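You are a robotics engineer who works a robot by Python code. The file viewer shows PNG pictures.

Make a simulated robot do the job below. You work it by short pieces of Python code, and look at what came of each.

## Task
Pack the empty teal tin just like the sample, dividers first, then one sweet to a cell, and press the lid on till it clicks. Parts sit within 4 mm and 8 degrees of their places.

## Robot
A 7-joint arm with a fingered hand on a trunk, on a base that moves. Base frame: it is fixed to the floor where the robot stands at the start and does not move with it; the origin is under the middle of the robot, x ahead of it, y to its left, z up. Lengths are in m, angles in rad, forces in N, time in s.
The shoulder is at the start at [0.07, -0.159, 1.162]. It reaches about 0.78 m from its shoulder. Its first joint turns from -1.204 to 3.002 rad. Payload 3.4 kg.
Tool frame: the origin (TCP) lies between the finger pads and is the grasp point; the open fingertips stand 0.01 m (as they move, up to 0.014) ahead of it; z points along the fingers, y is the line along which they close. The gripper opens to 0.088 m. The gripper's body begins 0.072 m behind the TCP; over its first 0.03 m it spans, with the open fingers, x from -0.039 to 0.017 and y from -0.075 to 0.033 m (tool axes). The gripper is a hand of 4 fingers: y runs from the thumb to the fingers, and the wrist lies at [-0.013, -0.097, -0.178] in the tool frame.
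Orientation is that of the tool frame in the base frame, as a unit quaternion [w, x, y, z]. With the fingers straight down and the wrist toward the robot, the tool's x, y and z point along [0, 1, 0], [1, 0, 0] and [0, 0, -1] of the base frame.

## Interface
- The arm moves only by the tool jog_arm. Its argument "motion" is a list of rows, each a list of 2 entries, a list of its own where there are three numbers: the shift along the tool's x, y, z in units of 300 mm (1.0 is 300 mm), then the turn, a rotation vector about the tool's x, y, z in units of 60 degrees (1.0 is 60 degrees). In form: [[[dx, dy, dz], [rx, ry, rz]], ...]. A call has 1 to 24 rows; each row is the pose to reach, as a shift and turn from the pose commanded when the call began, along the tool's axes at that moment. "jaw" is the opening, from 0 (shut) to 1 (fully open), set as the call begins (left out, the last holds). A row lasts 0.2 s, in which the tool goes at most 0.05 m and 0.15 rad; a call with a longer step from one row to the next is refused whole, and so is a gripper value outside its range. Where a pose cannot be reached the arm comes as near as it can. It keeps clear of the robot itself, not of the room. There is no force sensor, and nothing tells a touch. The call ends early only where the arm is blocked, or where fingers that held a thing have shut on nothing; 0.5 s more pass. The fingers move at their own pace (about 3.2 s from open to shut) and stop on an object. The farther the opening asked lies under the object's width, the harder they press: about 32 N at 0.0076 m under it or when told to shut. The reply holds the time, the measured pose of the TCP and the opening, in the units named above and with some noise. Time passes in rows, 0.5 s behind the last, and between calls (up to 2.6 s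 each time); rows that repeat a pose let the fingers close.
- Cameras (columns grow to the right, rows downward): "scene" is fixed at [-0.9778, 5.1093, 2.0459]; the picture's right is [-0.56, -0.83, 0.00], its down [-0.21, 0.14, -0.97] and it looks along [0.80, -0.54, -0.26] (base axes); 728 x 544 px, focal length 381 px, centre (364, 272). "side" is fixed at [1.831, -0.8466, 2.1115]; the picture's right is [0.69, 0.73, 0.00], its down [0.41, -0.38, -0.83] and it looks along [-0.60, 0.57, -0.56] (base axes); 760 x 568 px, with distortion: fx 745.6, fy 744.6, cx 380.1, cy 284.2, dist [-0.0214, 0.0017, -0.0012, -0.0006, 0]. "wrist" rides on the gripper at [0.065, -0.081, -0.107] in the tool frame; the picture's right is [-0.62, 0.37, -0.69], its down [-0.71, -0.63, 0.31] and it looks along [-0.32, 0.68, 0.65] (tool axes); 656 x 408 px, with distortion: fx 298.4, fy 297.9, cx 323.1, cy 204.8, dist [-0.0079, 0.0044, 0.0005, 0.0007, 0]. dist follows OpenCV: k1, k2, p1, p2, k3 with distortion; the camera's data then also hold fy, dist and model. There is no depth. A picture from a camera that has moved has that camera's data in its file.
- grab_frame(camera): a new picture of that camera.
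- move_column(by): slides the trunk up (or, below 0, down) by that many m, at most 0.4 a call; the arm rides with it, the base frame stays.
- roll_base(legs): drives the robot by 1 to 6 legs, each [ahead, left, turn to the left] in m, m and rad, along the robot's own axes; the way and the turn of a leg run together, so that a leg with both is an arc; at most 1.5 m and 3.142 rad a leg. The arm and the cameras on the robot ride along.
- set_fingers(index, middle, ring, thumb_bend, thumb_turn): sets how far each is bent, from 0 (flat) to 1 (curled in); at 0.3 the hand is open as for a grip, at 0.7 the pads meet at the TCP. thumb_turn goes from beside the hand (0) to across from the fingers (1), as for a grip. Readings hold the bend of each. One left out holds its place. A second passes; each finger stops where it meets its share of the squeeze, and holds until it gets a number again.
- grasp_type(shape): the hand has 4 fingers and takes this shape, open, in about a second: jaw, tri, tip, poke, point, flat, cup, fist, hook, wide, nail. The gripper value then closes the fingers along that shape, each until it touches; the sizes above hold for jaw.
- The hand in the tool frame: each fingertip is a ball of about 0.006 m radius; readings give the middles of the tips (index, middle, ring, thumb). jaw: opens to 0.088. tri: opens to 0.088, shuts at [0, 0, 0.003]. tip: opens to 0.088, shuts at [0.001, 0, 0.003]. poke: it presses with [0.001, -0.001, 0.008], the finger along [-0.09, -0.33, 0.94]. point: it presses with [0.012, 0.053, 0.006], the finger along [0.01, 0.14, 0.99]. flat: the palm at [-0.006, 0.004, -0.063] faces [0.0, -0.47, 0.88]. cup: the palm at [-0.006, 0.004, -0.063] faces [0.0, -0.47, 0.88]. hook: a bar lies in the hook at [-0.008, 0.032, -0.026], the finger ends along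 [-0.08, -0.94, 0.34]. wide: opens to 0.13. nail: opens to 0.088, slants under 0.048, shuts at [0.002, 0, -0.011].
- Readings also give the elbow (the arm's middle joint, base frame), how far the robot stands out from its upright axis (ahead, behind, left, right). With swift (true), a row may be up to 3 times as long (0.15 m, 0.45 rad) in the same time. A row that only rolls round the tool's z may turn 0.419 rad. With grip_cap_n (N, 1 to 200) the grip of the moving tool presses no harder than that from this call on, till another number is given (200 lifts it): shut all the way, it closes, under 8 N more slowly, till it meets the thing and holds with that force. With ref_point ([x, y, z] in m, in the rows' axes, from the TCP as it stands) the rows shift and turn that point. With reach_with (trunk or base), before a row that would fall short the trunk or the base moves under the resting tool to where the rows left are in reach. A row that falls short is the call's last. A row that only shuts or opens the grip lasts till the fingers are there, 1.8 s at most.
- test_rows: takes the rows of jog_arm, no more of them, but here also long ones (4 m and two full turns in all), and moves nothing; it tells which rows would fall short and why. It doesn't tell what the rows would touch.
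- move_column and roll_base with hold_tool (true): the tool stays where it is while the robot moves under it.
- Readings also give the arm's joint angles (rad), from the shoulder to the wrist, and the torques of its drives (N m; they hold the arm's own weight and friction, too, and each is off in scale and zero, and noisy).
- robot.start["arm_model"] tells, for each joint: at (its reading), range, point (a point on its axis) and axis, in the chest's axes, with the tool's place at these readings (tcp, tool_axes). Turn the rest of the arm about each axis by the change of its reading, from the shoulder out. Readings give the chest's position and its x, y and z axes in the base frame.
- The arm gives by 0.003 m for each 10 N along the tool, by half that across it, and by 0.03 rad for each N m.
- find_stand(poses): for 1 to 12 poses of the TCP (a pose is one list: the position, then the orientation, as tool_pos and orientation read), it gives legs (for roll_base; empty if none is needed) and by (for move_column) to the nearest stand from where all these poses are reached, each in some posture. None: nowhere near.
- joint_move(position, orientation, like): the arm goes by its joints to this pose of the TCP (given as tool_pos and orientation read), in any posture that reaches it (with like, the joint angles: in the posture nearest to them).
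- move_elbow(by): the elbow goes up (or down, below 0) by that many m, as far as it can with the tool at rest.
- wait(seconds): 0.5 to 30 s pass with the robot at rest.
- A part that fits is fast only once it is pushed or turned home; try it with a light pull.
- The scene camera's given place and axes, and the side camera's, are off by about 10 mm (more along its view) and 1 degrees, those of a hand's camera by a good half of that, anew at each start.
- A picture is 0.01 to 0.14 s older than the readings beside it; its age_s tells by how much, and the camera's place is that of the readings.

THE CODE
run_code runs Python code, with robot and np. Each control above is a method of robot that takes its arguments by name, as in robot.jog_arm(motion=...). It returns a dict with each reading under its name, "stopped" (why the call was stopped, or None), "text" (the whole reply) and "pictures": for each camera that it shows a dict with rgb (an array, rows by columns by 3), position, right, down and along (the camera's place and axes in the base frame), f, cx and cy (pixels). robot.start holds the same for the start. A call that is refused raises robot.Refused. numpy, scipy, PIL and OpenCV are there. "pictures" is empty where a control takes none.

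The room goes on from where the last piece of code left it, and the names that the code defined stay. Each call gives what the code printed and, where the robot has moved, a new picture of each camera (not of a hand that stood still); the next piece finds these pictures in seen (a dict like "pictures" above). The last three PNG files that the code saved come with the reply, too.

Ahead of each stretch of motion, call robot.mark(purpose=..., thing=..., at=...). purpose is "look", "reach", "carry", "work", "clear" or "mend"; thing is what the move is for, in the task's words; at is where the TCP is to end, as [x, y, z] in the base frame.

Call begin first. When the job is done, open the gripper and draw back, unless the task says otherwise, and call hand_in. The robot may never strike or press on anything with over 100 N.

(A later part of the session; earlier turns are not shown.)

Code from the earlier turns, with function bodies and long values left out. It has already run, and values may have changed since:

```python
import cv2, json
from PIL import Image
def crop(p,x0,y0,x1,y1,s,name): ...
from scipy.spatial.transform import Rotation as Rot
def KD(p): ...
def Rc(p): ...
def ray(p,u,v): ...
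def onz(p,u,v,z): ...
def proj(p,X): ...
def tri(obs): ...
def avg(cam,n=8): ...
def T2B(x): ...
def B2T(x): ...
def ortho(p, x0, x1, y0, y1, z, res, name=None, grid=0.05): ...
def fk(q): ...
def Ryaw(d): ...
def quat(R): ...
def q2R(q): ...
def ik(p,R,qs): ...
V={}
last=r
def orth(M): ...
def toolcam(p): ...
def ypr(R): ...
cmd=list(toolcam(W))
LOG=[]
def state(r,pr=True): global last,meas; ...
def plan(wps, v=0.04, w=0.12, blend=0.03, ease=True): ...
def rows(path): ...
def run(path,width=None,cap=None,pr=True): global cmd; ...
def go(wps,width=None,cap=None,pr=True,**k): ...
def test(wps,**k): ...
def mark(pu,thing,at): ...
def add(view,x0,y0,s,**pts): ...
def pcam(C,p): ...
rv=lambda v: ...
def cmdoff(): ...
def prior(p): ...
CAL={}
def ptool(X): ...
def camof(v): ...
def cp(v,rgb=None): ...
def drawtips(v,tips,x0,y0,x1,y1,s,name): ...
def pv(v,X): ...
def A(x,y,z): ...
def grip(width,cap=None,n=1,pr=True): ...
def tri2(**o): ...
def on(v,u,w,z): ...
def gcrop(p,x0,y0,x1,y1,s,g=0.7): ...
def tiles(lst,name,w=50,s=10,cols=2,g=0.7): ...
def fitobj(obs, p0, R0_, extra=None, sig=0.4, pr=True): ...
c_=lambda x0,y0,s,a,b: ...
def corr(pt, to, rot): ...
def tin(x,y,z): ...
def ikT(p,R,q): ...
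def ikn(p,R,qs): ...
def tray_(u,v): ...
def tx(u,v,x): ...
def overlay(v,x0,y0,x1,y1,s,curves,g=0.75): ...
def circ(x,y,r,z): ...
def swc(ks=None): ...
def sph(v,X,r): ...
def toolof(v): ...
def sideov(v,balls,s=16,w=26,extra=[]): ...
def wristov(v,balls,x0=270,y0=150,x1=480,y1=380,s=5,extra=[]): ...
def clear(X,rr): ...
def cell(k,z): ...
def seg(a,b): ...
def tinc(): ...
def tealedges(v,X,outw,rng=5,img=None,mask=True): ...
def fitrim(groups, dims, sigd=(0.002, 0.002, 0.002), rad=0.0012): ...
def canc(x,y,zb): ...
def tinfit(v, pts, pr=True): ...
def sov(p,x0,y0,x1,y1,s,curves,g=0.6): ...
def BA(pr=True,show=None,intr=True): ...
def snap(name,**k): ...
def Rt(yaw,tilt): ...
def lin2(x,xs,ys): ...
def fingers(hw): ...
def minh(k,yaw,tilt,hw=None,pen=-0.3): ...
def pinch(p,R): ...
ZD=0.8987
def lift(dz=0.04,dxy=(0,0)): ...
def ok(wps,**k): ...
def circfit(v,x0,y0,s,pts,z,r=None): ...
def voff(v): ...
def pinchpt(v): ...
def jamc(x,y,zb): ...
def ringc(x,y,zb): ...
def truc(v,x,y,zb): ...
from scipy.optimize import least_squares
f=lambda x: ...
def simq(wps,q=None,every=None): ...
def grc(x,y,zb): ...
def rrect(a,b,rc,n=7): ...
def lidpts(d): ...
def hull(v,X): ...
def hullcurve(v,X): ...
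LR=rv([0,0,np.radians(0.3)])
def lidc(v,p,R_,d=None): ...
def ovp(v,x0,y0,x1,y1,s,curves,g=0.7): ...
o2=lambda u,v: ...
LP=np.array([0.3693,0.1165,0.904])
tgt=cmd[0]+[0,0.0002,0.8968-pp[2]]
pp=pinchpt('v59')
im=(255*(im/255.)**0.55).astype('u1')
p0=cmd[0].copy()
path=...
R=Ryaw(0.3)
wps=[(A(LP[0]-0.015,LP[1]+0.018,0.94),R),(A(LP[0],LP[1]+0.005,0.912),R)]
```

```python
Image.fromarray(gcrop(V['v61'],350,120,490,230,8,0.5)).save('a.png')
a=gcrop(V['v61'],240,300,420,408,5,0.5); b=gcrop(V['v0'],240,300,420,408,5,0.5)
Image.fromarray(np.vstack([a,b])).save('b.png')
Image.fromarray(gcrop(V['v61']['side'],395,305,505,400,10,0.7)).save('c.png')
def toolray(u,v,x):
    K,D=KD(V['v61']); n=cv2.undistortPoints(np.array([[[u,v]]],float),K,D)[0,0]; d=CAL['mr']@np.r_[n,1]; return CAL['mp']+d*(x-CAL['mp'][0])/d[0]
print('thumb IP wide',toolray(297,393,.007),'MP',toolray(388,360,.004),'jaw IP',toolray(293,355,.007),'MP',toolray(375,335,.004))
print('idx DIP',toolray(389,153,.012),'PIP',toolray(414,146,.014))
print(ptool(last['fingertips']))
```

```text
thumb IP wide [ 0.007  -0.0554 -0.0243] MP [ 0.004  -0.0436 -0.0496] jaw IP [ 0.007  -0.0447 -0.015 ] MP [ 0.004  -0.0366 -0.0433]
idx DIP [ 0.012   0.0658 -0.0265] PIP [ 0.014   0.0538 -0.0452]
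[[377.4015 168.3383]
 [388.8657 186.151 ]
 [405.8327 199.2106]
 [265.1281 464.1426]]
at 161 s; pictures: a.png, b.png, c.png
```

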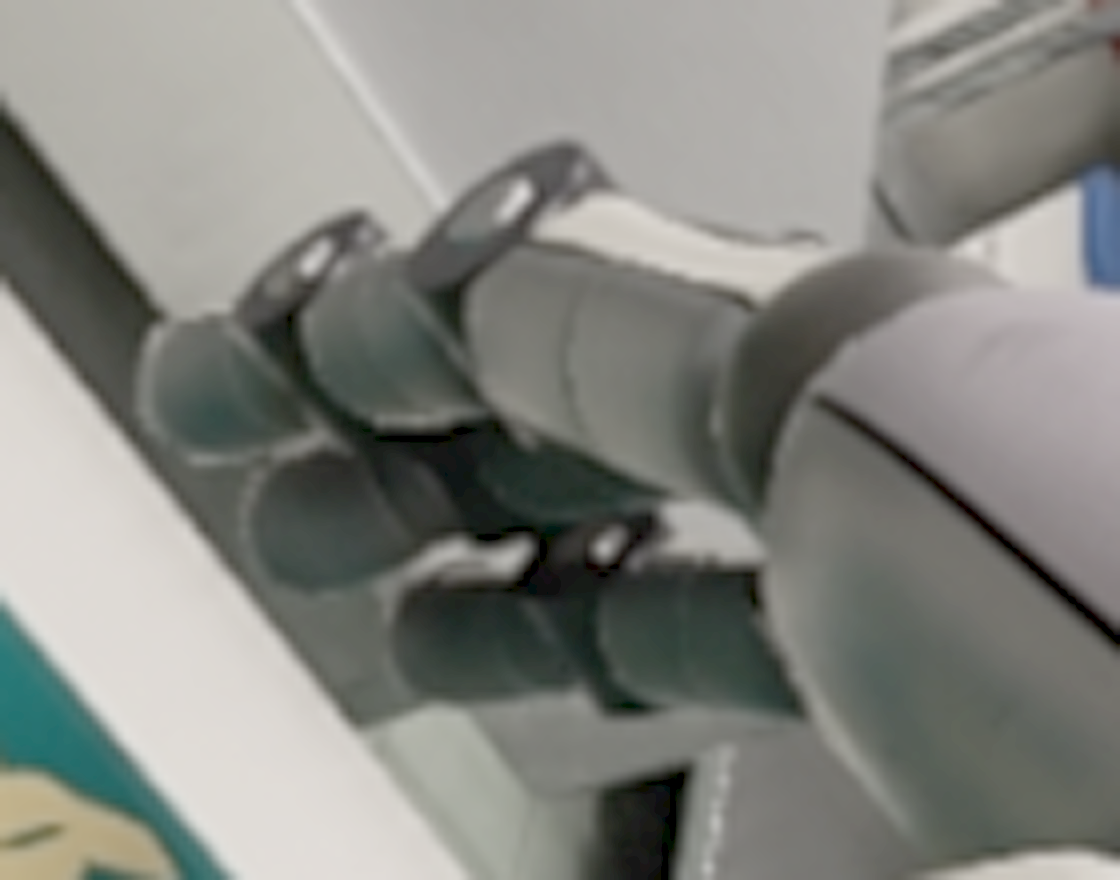

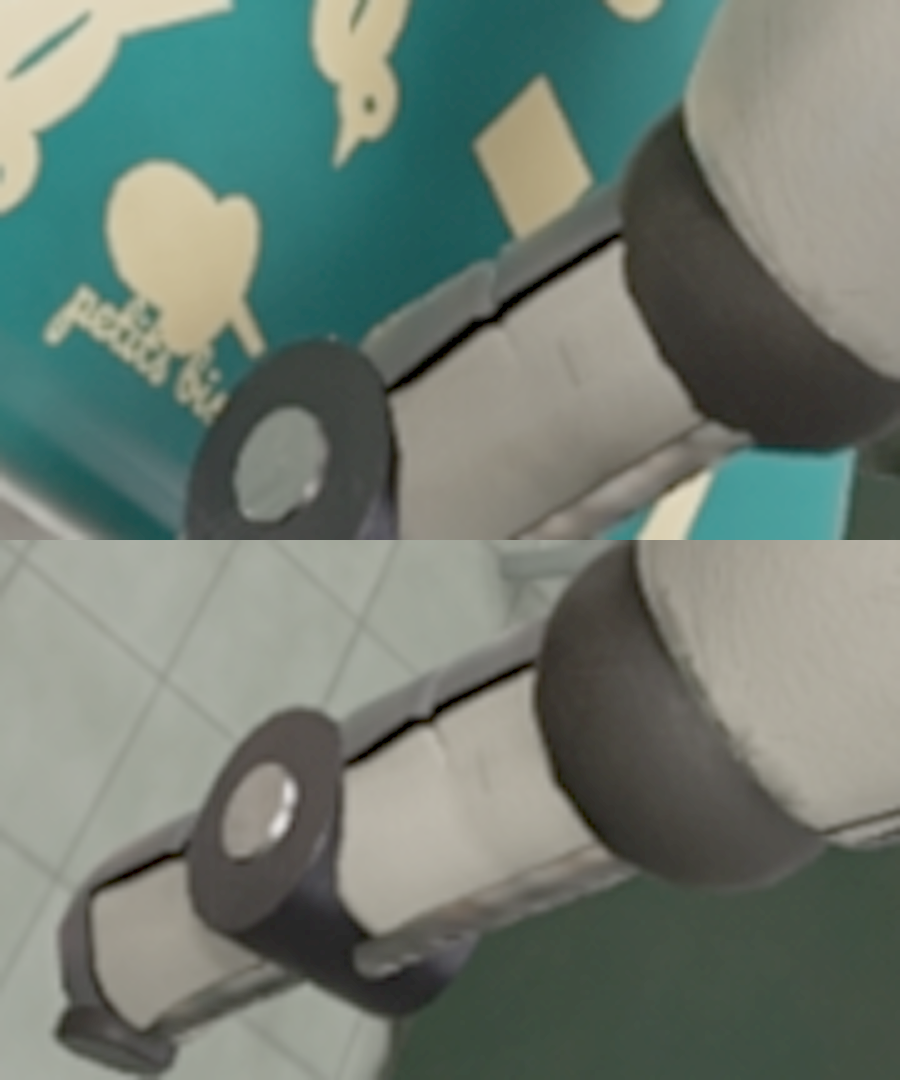

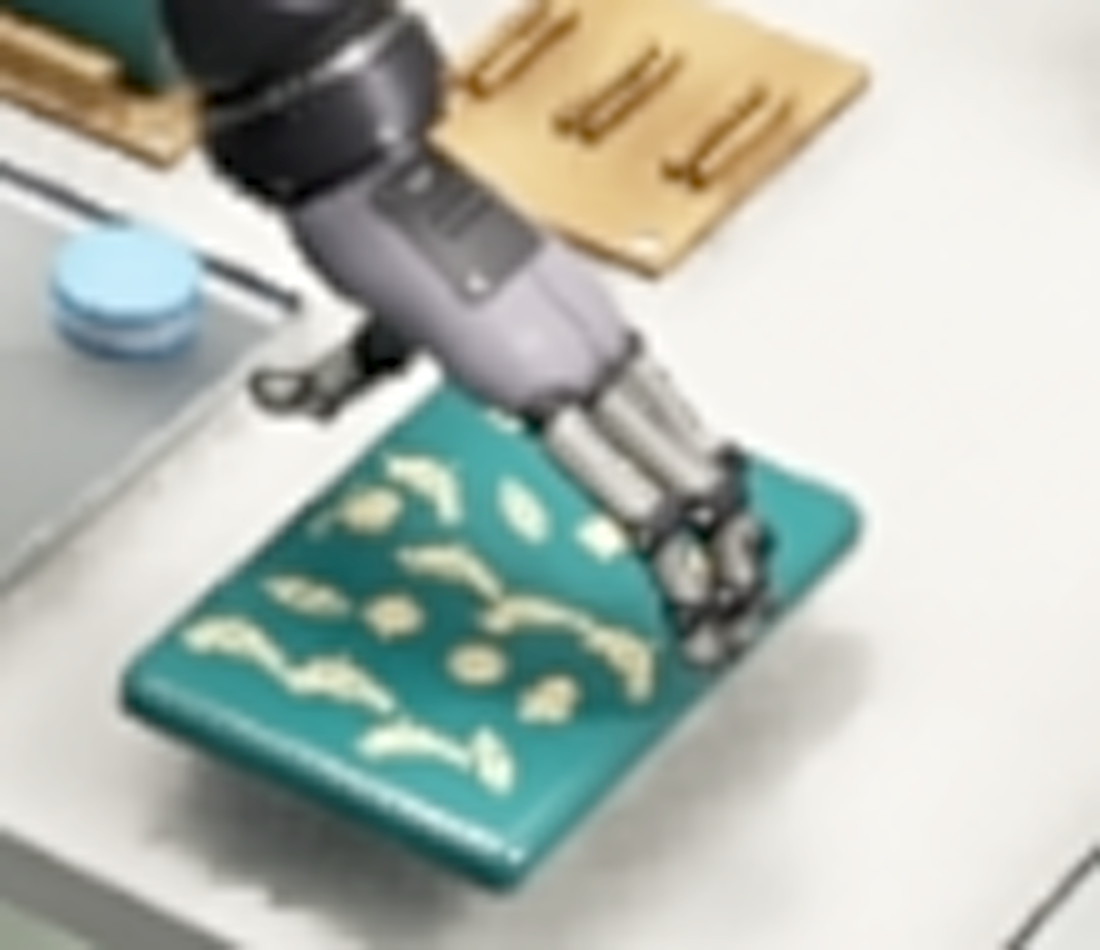

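```python
state(robot.set_fingers(thumb_bend=0.0))
snap('v62')
a=gcrop(V['v62'],240,300,420,408,5,0.5); b=gcrop(V['v61'],240,300,420,408,5,0.5)
Image.fromarray(np.vstack([a,b])).save('b.png'); print(last['text'])
```

```text
t 161.9 stopped None cmd [0.3693 0.1223 0.9125] [0.  0.  0.3] | cam [0.3657 0.1216 0.9117] [ 0.05 -0.06  0.34] | read [0.3664 0.1236 0.9099] w 0.1236
  tips [[0.0052, 0.0697, -0.0127], [-0.0093, 0.071, -0.0108], [-0.0227, 0.0718, -0.0143], [-0.0034, -0.0684, -0.0103]] bend [0.14, 0.15, 0.12, 0.0, 1.0]
  q [1.737, 0.508, 0.794, 0.841, 1.998, 0.552, -2.861] tau [13.83, -0.91, 3.39, -3.15, -0.03, -0.42, 0.03] trunk [-0.785, 0.055]
t: 161.9
tool_pos: [0.8887, 0.284, 0.9099]
orientation: [0.0, 0.644, 0.765, 0.0]
gripper_width: 0.1236
shape: fingers
bend: [0.14, 0.15, 0.12, 0.0, 1.0]
fingertips: [[0.0052, 0.0697, -0.0127], [-0.0093, 0.071, -0.0108], [-0.0227, 0.0718, -0.0143], [-0.0034, -0.0684, -0.0103]]
joint angles: [1.737, 0.508, 0.794, 0.841, 1.998, 0.552, -2.861]
joint torques: [13.83, -0.91, 3.39, -3.15, -0.03, -0.42, 0.03]
elbow: [0.5243, 0.1864, 1.1861]
trunk travel left (down, up): [-0.785, 0.055]
robot x, y, heading: [0.1587, 0.4026, 0.178]
stands out: [0.782, 0.235, 0.255, 0.351]
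chest position: [0.1589, 0.4018, 1.1624]
chest axes: [[0.9846, 0.1749, -0.0011], [-0.1749, 0.9846, 0.0012], [0.0013, -0.001, 1.0]]
at 162 s; pictures: scene, wrist, side, b.png
```

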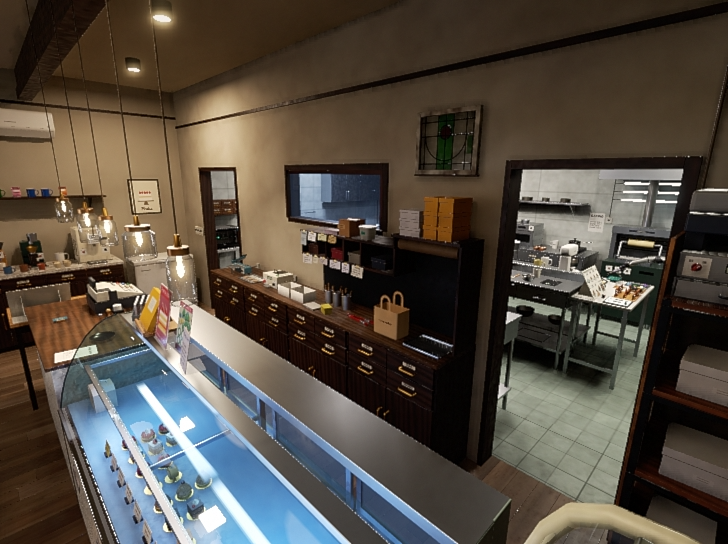

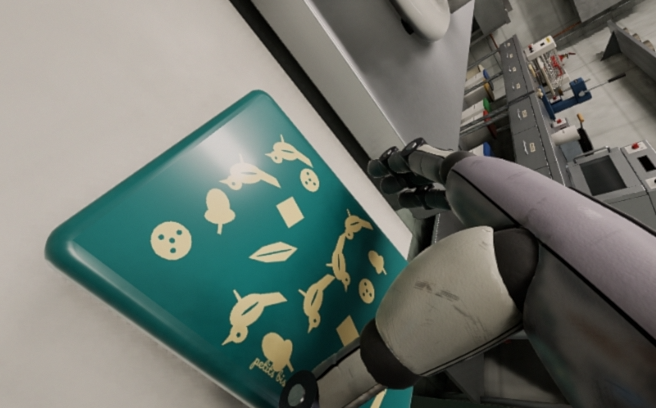

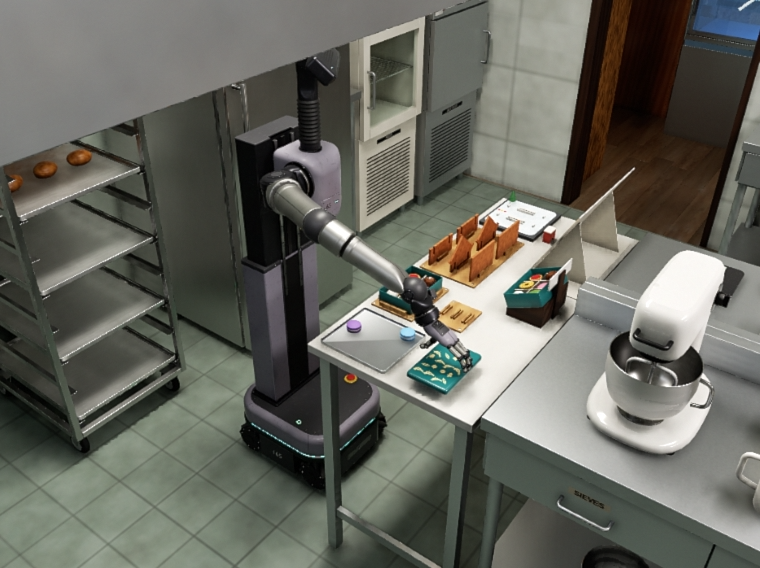

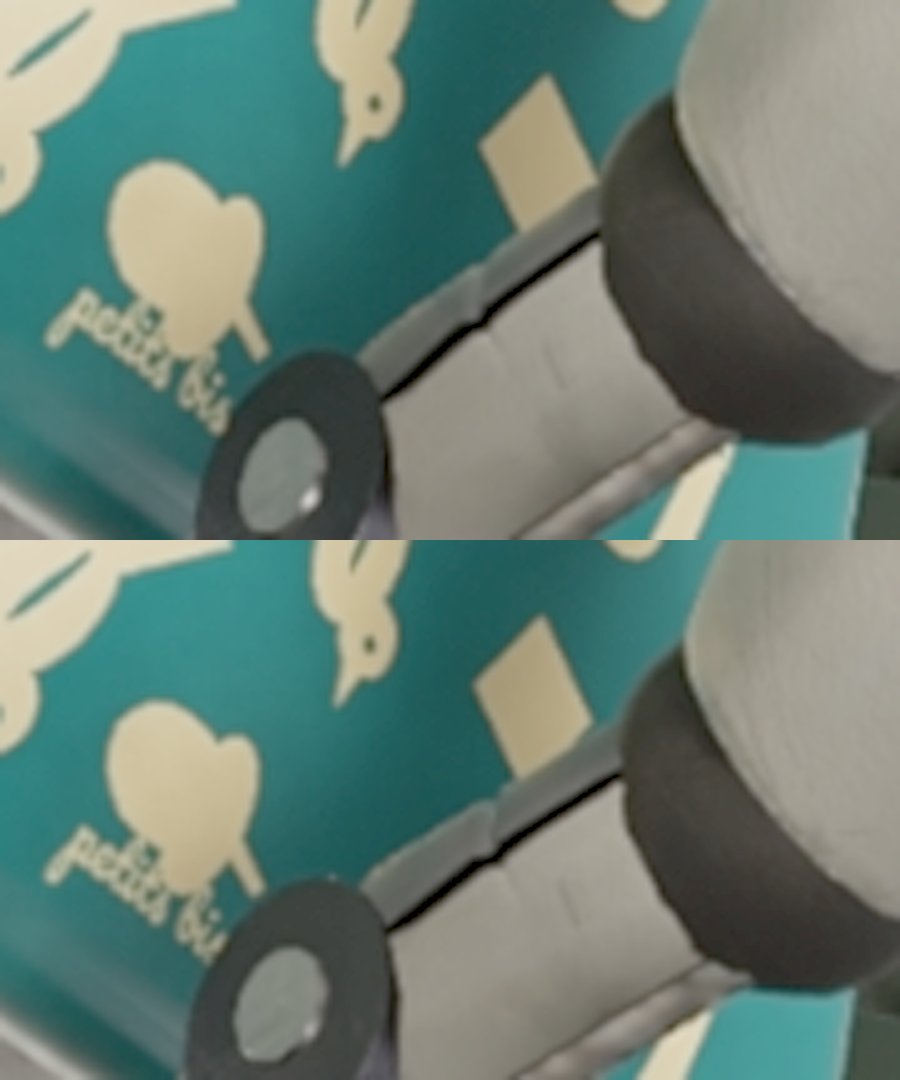

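```python
s62=avg('side',16)
def sidetips(v,p,extra=()):
    t,Rr=toolof(v); pts=list(V[v]['r']['fingertips'])+list(extra)
    return sov(p,412,325,482,380,14,[sph('S',t+Rr@np.array(x),0.006) for x in pts],0.7)
Image.fromarray(np.vstack([sidetips('v61',V['v61']['side'],[(0.001,-0.0563,-0.027)])[:480],sidetips('v62',s62,[(-0.001,-0.0559,-0.0246)])])).save('a.png')
print([(l[0]['t'],l[0]['gripper_width'],round(l[0]['fingertips'][0][1]-l[0]['fingertips'][3][1],4),l[0]['shape']) for l in LOG][:60])
```

```text
[(3.9, 0.0865, 0.0986, 'tri'), (7.1, 0.0219, 0.0311, 'tri'), (8.9, 0.0219, 0.033, 'tri'), (10.3, 0.0219, 0.033, 'tri'), (11.2, 0.0219, 0.033, 'tri'), (12.9, 0.0001, 0.0092, 'tri'), (15.6, 0.0001, 0.0093, 'tri'), (17.3, 0.0001, 0.0093, 'tri'), (18.2, 0.0001, 0.0089, 'tri'), (19.8, 0.0001, 0.0089, 'tri'), (21.3, 0.018, 0.0302, 'tri'), (23.7, 0.0177, 0.0302, 'tri'), (24.9, 0.0177, 0.0302, 'tri'), (26.5, 0.0, 0.0097, 'tri'), (30.2, 0.0, 0.0097, 'tri'), (31.9, 0.0, 0.0108, 'tri'), (33.8, 0.0, 0.01, 'tri'), (35.1, 0.0176, 0.031, 'tri'), (38.5, 0.0178, 0.031, 'tri'), (39.4, 0.0178, 0.031, 'tri'), (41.1, 0.0002, 0.0085, 'tri'), (44.6, 0.0002, 0.0093, 'tri'), (46.3, 0.0002, 0.0092, 'tri'), (48.2, 0.0002, 0.0082, 'tri'), (49.7, 0.0155, 0.0307, 'tri'), (51.0, 0.0163, 0.0319, 'tri'), (51.9, 0.0812, 0.0949, 'tip'), (54.4, 0.0488, 0.063, 'tip'), (55.3, 0.0488, 0.063, 'tip'), (57.7, 0.0321, 0.0421, 'tip'), (61.5, 0.0315, 0.0434, 'tip'), (63.1, 0.031, 0.0432, 'tip'), (64.4, 0.0362, 0.0475, 'tip'), (66.2, 0.0392, 0.0511, 'tip'), (69.1, 0.0375, 0.0486, 'tip'), (70.5, 0.0369, 0.0475, 'tip'), (71.8, 0.0302, 0.0436, 'tip'), (72.7, 0.0302, 0.0436, 'tip'), (74.0, 0.0361, 0.0482, 'tip'), (75.3, 0.0363, 0.0482, 'tip'), (78.5, 0.0539, 0.0671, 'tip'), (79.5, 0.0501, 0.0618, 'tip'), (81.0, 0.0361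, 0.0484, 'tip'), (84.6, 0.0359, 0.0487, 'tip'), (85.9, 0.0359, 0.0487, 'tip'), (86.8, 0.0401, 0.0547, 'tip'), (88.1, 0.0426, 0.0551, 'tip'), (91.6, 0.0516, 0.0641, 'tip'), (93.0, 0.0516, 0.0641, 'tip'), (95.0, 0.0368, 0.049, 'tip'), (98.1, 0.0368, 0.049, 'tip'), (99.8, 0.036, 0.049, 'tip'), (100.6, 0.0404, 0.0528, 'tip'), (102.0, 0.0425, 0.0545, 'tip'), (105.3, 0.0507, 0.0652, 'tip'), (106.3, 0.0507, 0.0652, 'tip'), (107.7, 0.0359, 0.0485, 'tip'), (111.4, 0.0343, 0.0438, 'tip'), (113.0, 0.0343, 0.0438, 'tip'), (114.5, 0.042, 0.0538, 'tip')]
at 162 s; pictures: a.png
```

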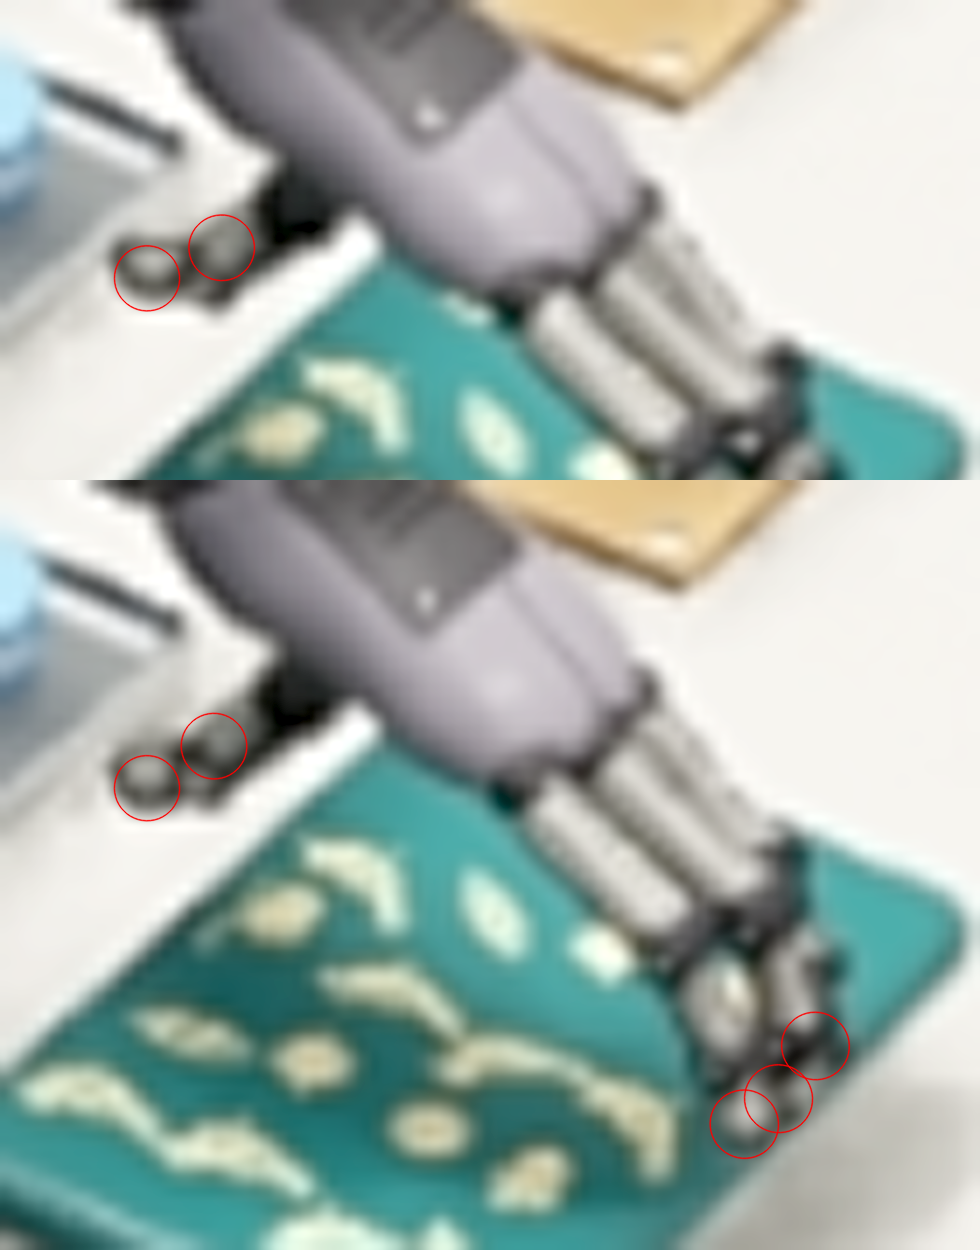

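```python
Image.fromarray(gcrop(V['v62'],35,205,175,335,8,0.7)).save('a.png')
im=ortho(cp('v62'),0.295,0.44,0.07,0.215,0.904,0.00015,None,0.01); im=(255*(im/255.)**0.7).astype('u1'); Image.fromarray(im).save('b.png')
print(camof('v62')[0],toolof('v62')[0])
Image.fromarray(gcrop(V['v29'],0,0,120,70,9,0.7)).save('c.png')
```

```text
[0.2909 0.1879 1.0113] [0.3678 0.1221 0.9112]
at 162 s; pictures: a.png, b.png, c.png
```

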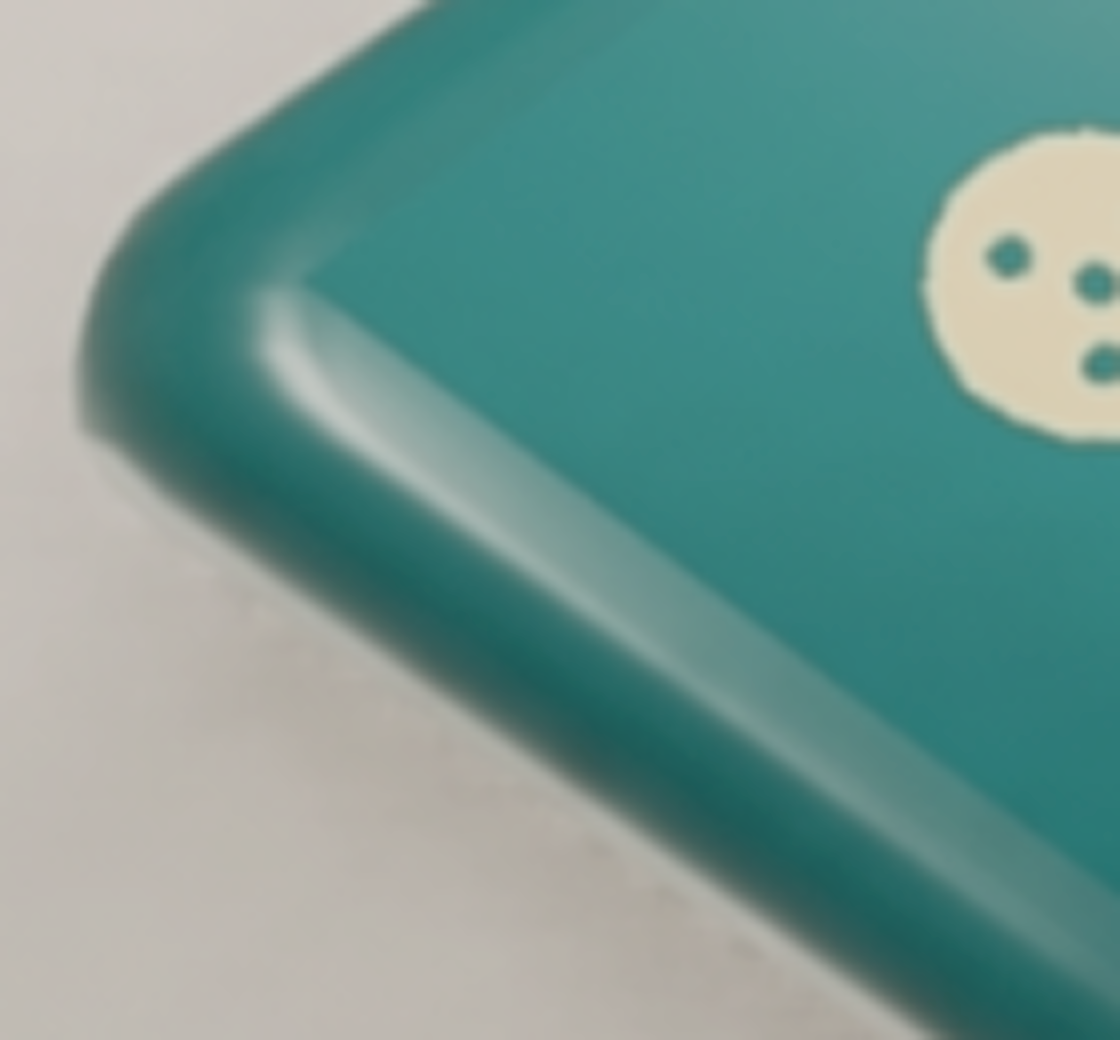

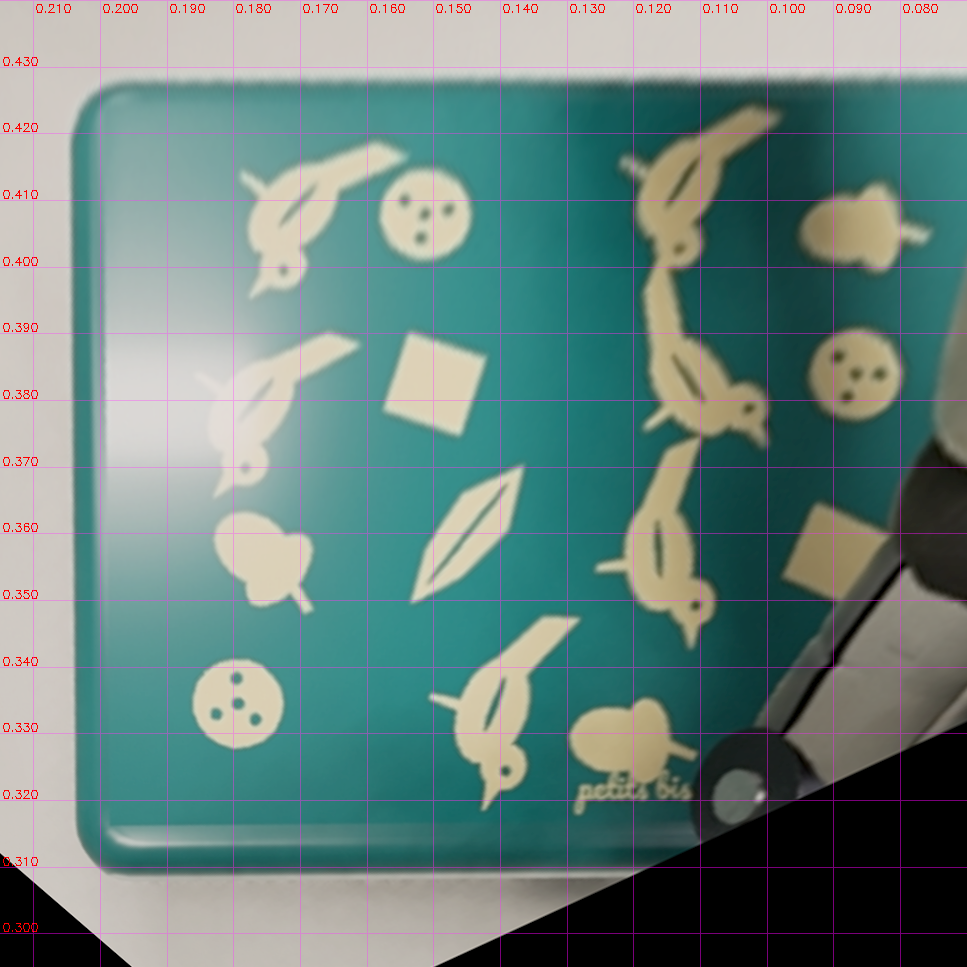

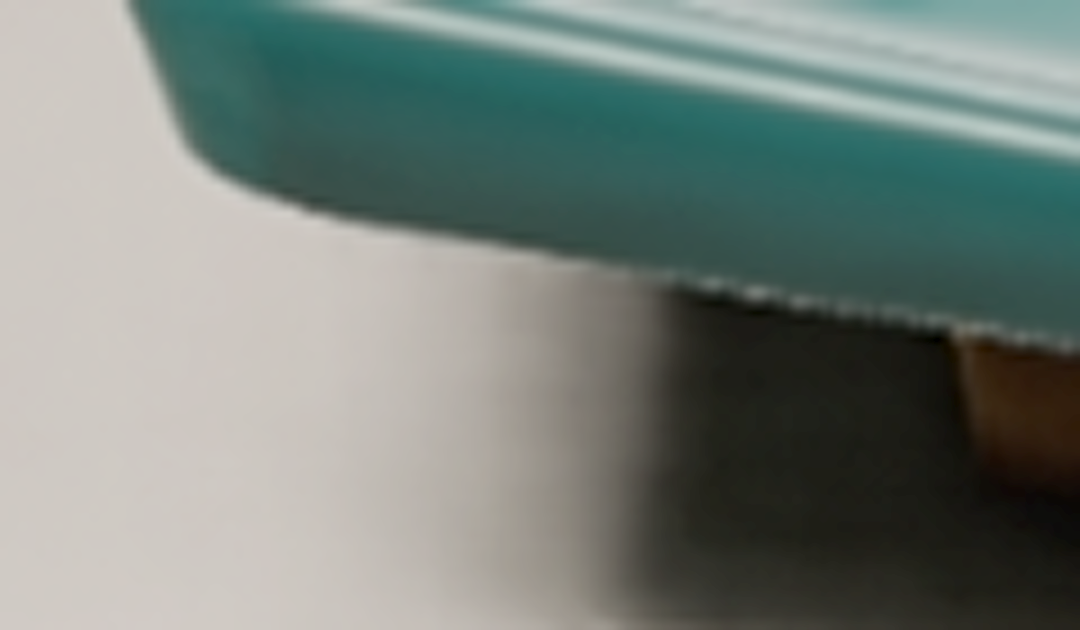

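```python
LP=np.array([0.3712,0.1169,0.904]); LD=[.0602,.0878,.012,.0055,.0054]; LR=rv([0,0,np.radians(0.35)])
o3=lambda u,v: LR.T@(np.array([0.44-v*0.00015,0.215-u*0.00015,0.904])-LP)
LF=np.array([o3(*p) for p in [(238,703.5),(236.5,678),(216.5,714),(255.5,719),(425.5,214),(505.5,771),(695.5,605),(749,408),(856,374),(283.5,270),(245,467),(680,249)]])
R=Ryaw(0.35)@rv([np.radians(-4.1),0,0])
IPt=np.array([0,-0.0563,-0.026])
tg=np.array([0.3012,0.1205,0.9025])-R@IPt-voff('v62')
print(tg, tg+voff('v62')+R@[-0.009,0.0748,-0.0166])
wps=[(tg+[-0.001,0,0.012],R),(tg,R)]
ok(wps,v=0.008); simq(wps)
state(robot.set_fingers(index=0.04,middle=0.04,ring=0.04))
```

```text
[0.3607 0.121  0.8819] [0.4327 0.1123 0.9025]
[0.36  0.121 0.894] [ 1.77  0.54  0.68  0.97  1.9   0.38 -2.7 ]
[0.361 0.121 0.882] [ 1.73  0.53  0.69  0.94  1.9   0.36 -2.71]
t 163.4 stopped None cmd [0.3693 0.1223 0.9125] [0.  0.  0.3] | cam [0.3657 0.1217 0.9116] [ 0.04 -0.06  0.34] | read [0.3664 0.1236 0.9099] w 0.121
  tips [[0.0078, 0.0691, -0.0118], [-0.0084, 0.0681, -0.0077], [-0.0259, 0.068, -0.0114], [-0.0081, -0.0664, -0.0076]] bend [0.14, 0.18, 0.15, 0.02, 1.0]
  q [1.737, 0.508, 0.794, 0.841, 1.998, 0.552, -2.861] tau [13.86, -0.61, 3.38, -3.31, 0.01, -0.4, 0.04] trunk [-0.785, 0.055]
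at 163 s; pictures: scene, wrist, side
```

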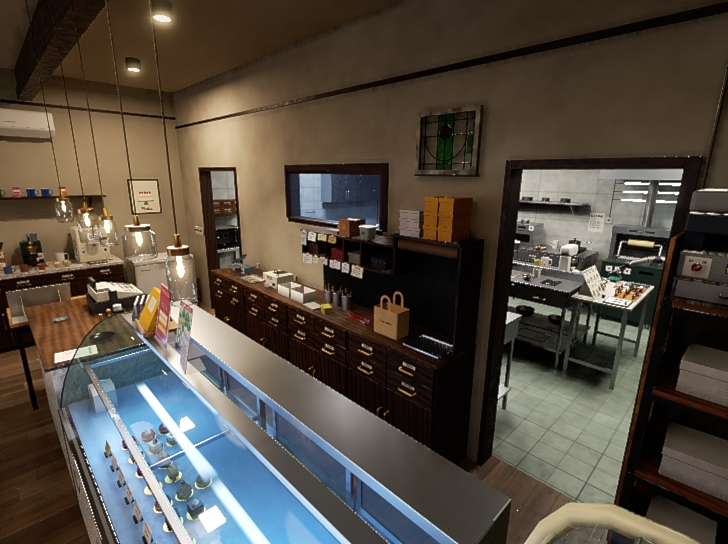

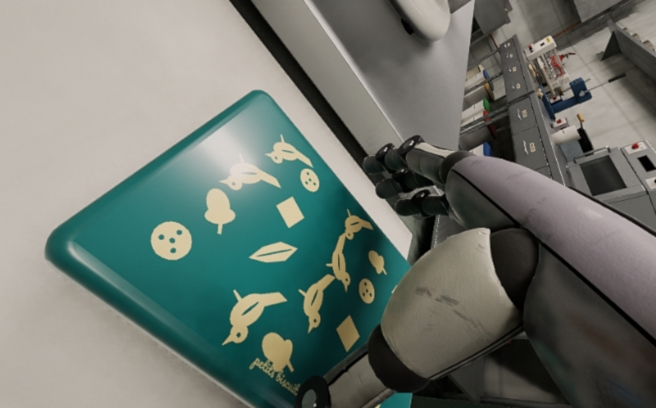

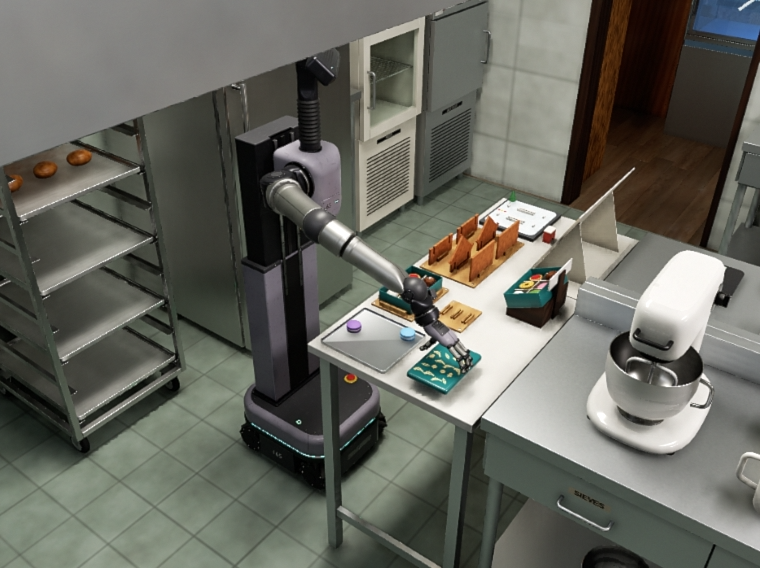

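```python
go([(tg+[0.003,0,0.022],R)],v=0.004,w=0.03,cap=14)
snap('v63'); print(last['shape'],voff('v63'))
Image.fromarray(gcrop(V['v63'],350,120,490,230,8,0.5)).save('a.png')
Image.fromarray(sidetips('v63',avg('side',16))).save('b.png')
```

```text
t 164.8 stopped None cmd [0.3637 0.121  0.9039] [-0.   -4.1   0.35] | cam [0.3627 0.1198 0.904 ] [-0.19 -4.02  0.33] | read [0.3623 0.1193 0.9022] w 0.1278
  tips [[0.0088, 0.0773, -0.0156], [-0.0086, 0.0751, -0.0058], [-0.0263, 0.0758, -0.0149], [-0.0125, -0.0621, -0.0078]] bend [0.03, 0.12, 0.06, 0.03, 1.0]
  q [1.784, 0.538, 0.693, 0.969, 1.894, 0.405, -2.7] tau [13.76, -0.62, 3.68, -3.34, 0.02, -0.36, -0.03] trunk [-0.785, 0.055]
fingers [-0.0005 -0.0011 -0.0009]
at 165 s; pictures: scene, wrist, side, a.png, b.png
```

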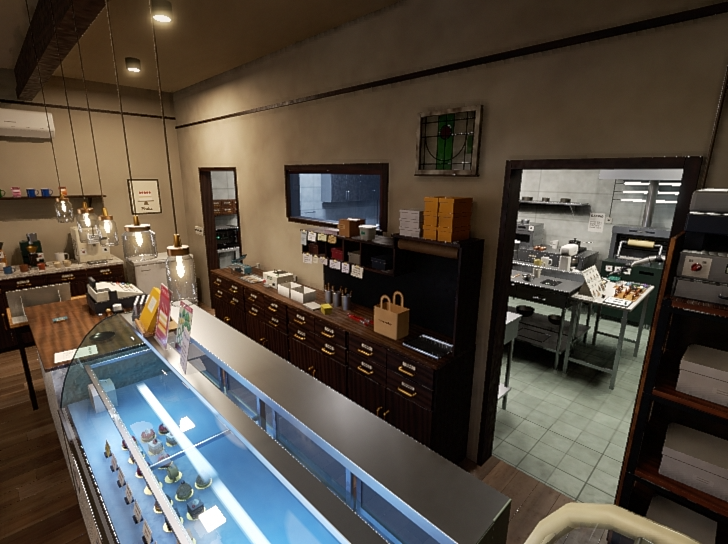

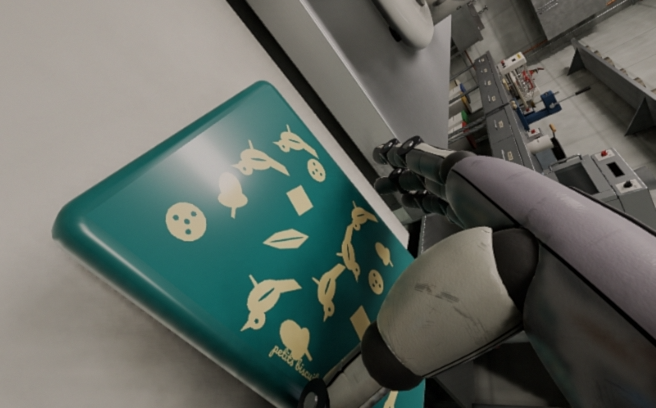

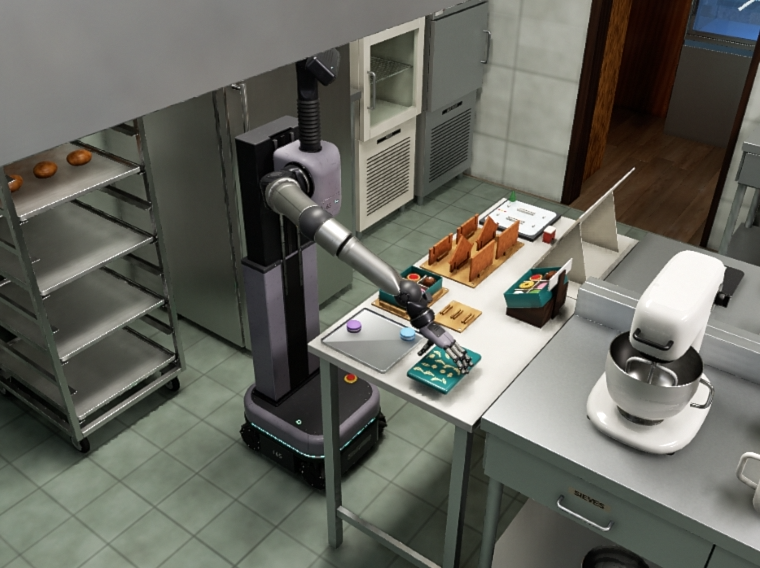

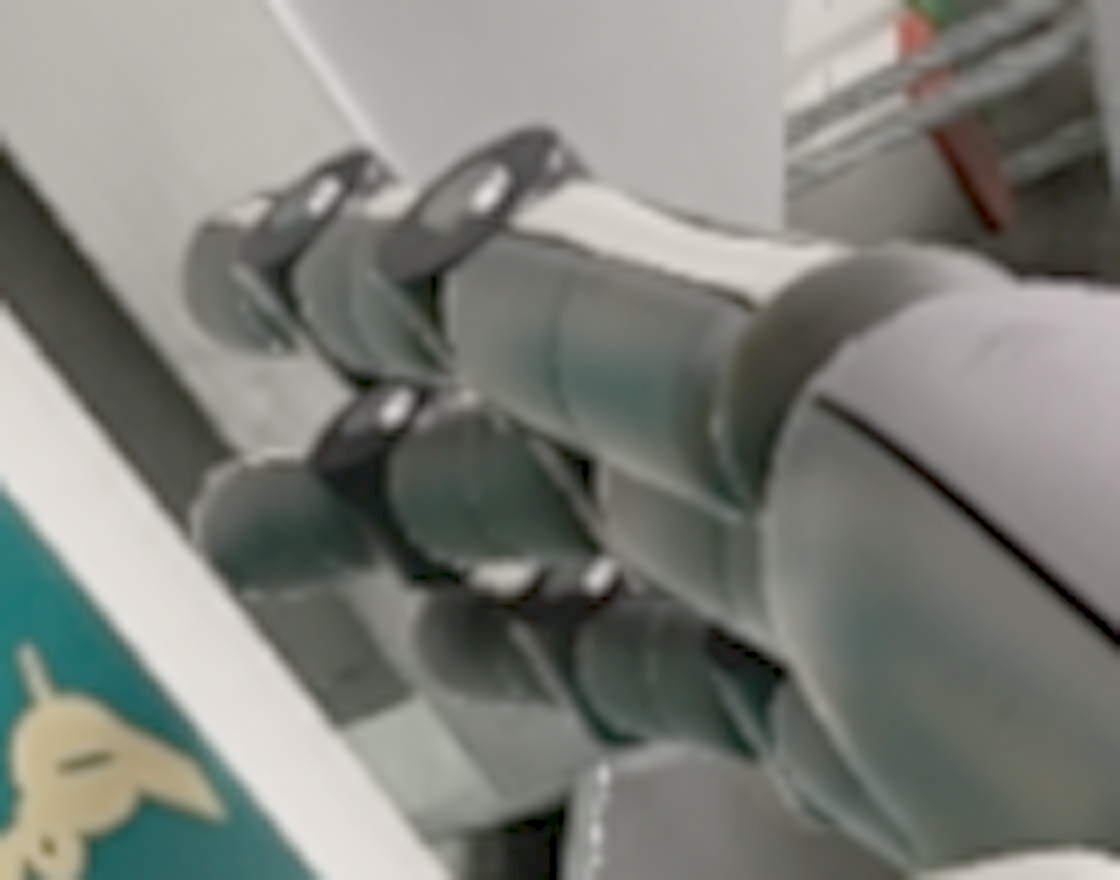

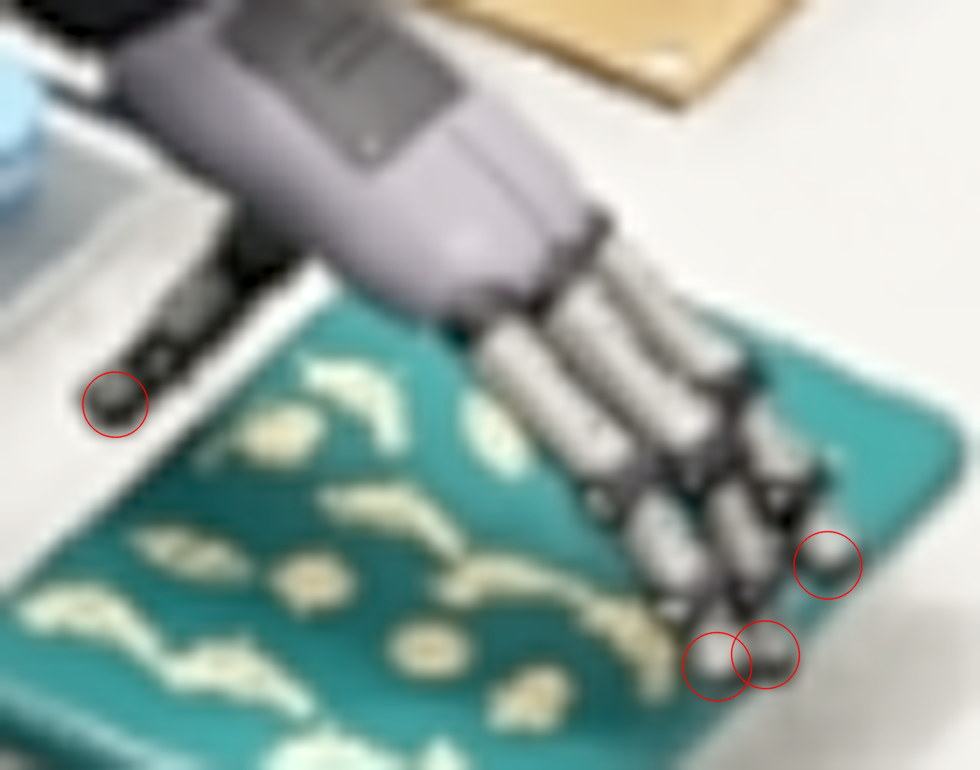

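```python
from scipy.ndimage import gaussian_filter, map_coordinates
def cream(im): im=im.astype(float); return np.clip(((im[...,0]-im[...,2])/(im[...,1]+20)+0.25)/0.3,0,1)
def dots(v,p,R_,rad=4,pr=False):
    # dark holes of the pattern: centroid near the predicted place
    im=V[v]['rgb'].astype(float)[...,0]; out=[]
    for X in LF:
        u=pv(v,p+R_@X)[0]
        if not(8<u[0]<648 and 8<u[1]<400): continue
        c,Rv=camof(v); s=max(0.8,0.0009/((p+R_@X-c)@Rv[:,2])*298*0.62)
        L=gaussian_filter(im,s*1.6)-gaussian_filter(im,s)
        x0,y0=int(u[0]-.5+.5),int(u[1]-.5+.5); w=L[y0-rad:y0+rad+1,x0-rad:x0+rad+1]
        best=None
        for j in range(1,2*rad):
            for i in range(1,2*rad):
                if w[j,i]>=w[j-1:j+2,i-1:i+2].max() and w[j,i]>1.5:
                    d=np.hypot(x0-rad+i+.5-u[0],y0-rad+j+.5-u[1])
                    if best is None or d<best[0]: best=(d,i,j)
        if best is None: continue
        _,i,j=best; dx=.5*(w[j,i-1]-w[j,i+1])/(w[j,i-1]-2*w[j,i]+w[j,i+1]); dy=.5*(w[j-1,i]-w[j+1,i])/(w[j-1,i]-2*w[j,i]+w[j+1,i])
        out.append((v,X,np.array([x0-rad+i+.5+dx,y0-rad+j+.5+dy])))
    return out
gx,gy=np.meshgrid(np.arange(-.05,.054,.0007),np.arange(-.012,.072,.0007)); GP=np.c_[gx.ravel(),gy.ravel(),0*gx.ravel()]
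GP=GP[~((GP[:,0]<-.02)&(GP[:,1]<.012))]
def samp(img,v,p,R_): u=pv(v,GP@R_.T+p)-.5; return map_coordinates(img,[u[:,1],u[:,0]],order=1,mode='nearest')
def yel(v,s): 
    im=V[v]['rgb'].astype(float); a=(im[...,0]+im[...,1])/2-im[...,2]*0.6
    a=np.log(np.maximum(a,0)+25); b=gaussian_filter(a,s)-gaussian_filter(a,s*2+2)
    return b/np.sqrt(gaussian_filter(b*b,14)+1e-3)
LP62,LR62=LP.copy(),LR.copy()
def lidfit(v,p,R_,pr=True):
    x=np.zeros(6)
    for s in (5,2.5,0.9):
        T_=samp(yel('v62',s),'v62',LP62,LR62); I=yel(v,s)
        r_=least_squares(lambda x:samp(I,v,p+x[:3]*1e-3,rv(x[3:]*1e-2)@R_)-T_,x+1e-9,diff_step=None,loss='soft_l1',f_scale=.5,jac='3-point'); x=r_.x
    p2,R2=p+x[:3]*1e-3,rv(x[3:]*1e-2)@R_; t,Rr=toolof(v)
    if pr: print(v,'lid',p2,np.degrees(Rot.from_matrix(R2).as_rotvec()).round(2),'rms',r_.fun.std().round(2),'| in tool',(Rr.T@(p2-t)*1000).round(2),np.degrees(Rot.from_matrix(Ryaw(0)@Rr.T@R2).as_rotvec()).round(2))
    return p2,R2
lidfit('v61',LP,LR); lidfit('v62',LP,LR); l63=lidfit('v63',LP,LR)
```

```text
v61 lid [0.3722 0.1163 0.9023] [-0.05 -0.2   0.41] rms 0.06 | in tool [-6.27  4.09  9.14] [-0.14 -0.27  0.11]
v62 lid [0.3712 0.1169 0.904 ] [0.   0.   0.35] rms 0.0 | in tool [-5.26  3.38  7.19] [-0.02  0.03  0.07]
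v63 lid [0.3712 0.1169 0.904 ] [0.   0.   0.35] rms 0.66 | in tool [-3.08  8.03 -0.41] [0.11 4.04 0.12]
at 165 s; pictures: none, as the robot has not moved
```

```python
def lidfit(v,p,R_,pr=True):
    x=np.zeros(6)
    for s in (6,3,1.5,0.9):
        T_=samp(yel('v62',s),'v62',LP62,LR62); I=yel(v,s)
        F=lambda x:samp(I,v,p+x[:3]*1e-3,rv(x[3:]*1e-2)@R_)-T_
        for it in range(15):
            f0=F(x); J=np.stack([(F(x+e*.1)-F(x-e*.1))/.2 for e in np.eye(6)],1); w_=1/np.sqrt(1+(f0/.4)**2)
            dx=-np.linalg.solve(J.T@(J*w_[:,None])+np.eye(6)*(s*.5),J.T@(w_*f0)); x+=dx
            if np.abs(dx).max()<.005: break
    p2,R2=p+x[:3]*1e-3,rv(x[3:]*1e-2)@R_; t,Rr=toolof(v)
    if pr: print(v,'lid',p2,np.degrees(Rot.from_matrix(R2).as_rotvec()).round(2),'rms',f0.std().round(2),'| in tool',(Rr.T@(p2-t)*1000).round(2),np.degrees(Rot.from_matrix(Ryaw(0)@Rr.T@R2).as_rotvec()).round(2))
    return p2,R2
lidfit('v61',LP,LR); l63=lidfit('v63',LP,LR)
```

```text
v61 lid [0.3722 0.1163 0.9023] [-0.05 -0.2   0.41] rms 0.06 | in tool [-6.27  4.09  9.14] [-0.14 -0.27  0.11]
v63 lid [0.3702 0.1165 0.9039] [-0.01  0.03  0.32] rms 0.19 | in tool [-3.44  7.04 -0.33] [0.1  4.08 0.09]
at 165 s; pictures: none, as the robot has not moved
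```

```python
R=Ryaw(0.35)@rv([np.radians(1.8),0,0])
th=np.array([-0.0125,-0.0621,-0.0075])
tg=np.array([0.3702-0.0600-0.0075,0.1165-0.002,0.9032])-R@th-voff('v63')
print(tg-cmd[0])
wps=[(tg+[0,0,0.006],R),(tg,R)]
ok(wps,v=0.004,w=0.04); go(wps,v=0.004,w=0.04,blend=0.002)
snap('v64'); l64=lidfit('v64',LP,LR)
def tipsinlid(v,l): t,Rr=toolof(v); print(((t+np.array(V[v]['r']['fingertips'])@Rr.T-l[0])@l[1]*1000).round(1))
tipsinlid('v64',l64)
Image.fromarray(gcrop(V['v64'],340,120,480,230,8,0.5)).save('a.png')
Image.fromarray(gcrop(avg('side',10),402,325,492,395,12,0.7)).save('b.png')
```

```text
[ 0.0013  0.0074 -0.0093]
t 166.7 stopped None cmd [0.365  0.1284 0.8946] [0.   1.8  0.35] | cam [0.3626 0.1275 0.8944] [-0.    1.69  0.29] | read [0.3641 0.1276 0.8939] w 0.1278
  tips [[0.0087, 0.077, -0.017], [-0.009, 0.0843, -0.0123], [-0.0257, 0.0777, -0.016], [-0.0125, -0.0621, -0.0078]] bend [0.04, 0.05, 0.04, 0.03, 1.0]
  q [1.689, 0.482, 0.813, 0.798, 2.007, 0.572, -2.876] tau [13.41, -1.21, 3.6, -3.31, 0.08, -0.34, 0.0] trunk [-0.785, 0.055]
v64 lid [0.3711 0.1163 0.904 ] [ 0.04 -0.09  0.32] rms 0.14 | in tool [-11.38   6.51 -10.31] [ 0.08 -1.87  0.06]
[[ 70.7  20.    4.4]
 [ 77.8   2.3  -0.6]
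 [ 71.3 -14.4   3.4]
 [-68.7  -1.   -0.3]]
at 167 s; pictures: scene, wrist, side, a.png, b.png
```

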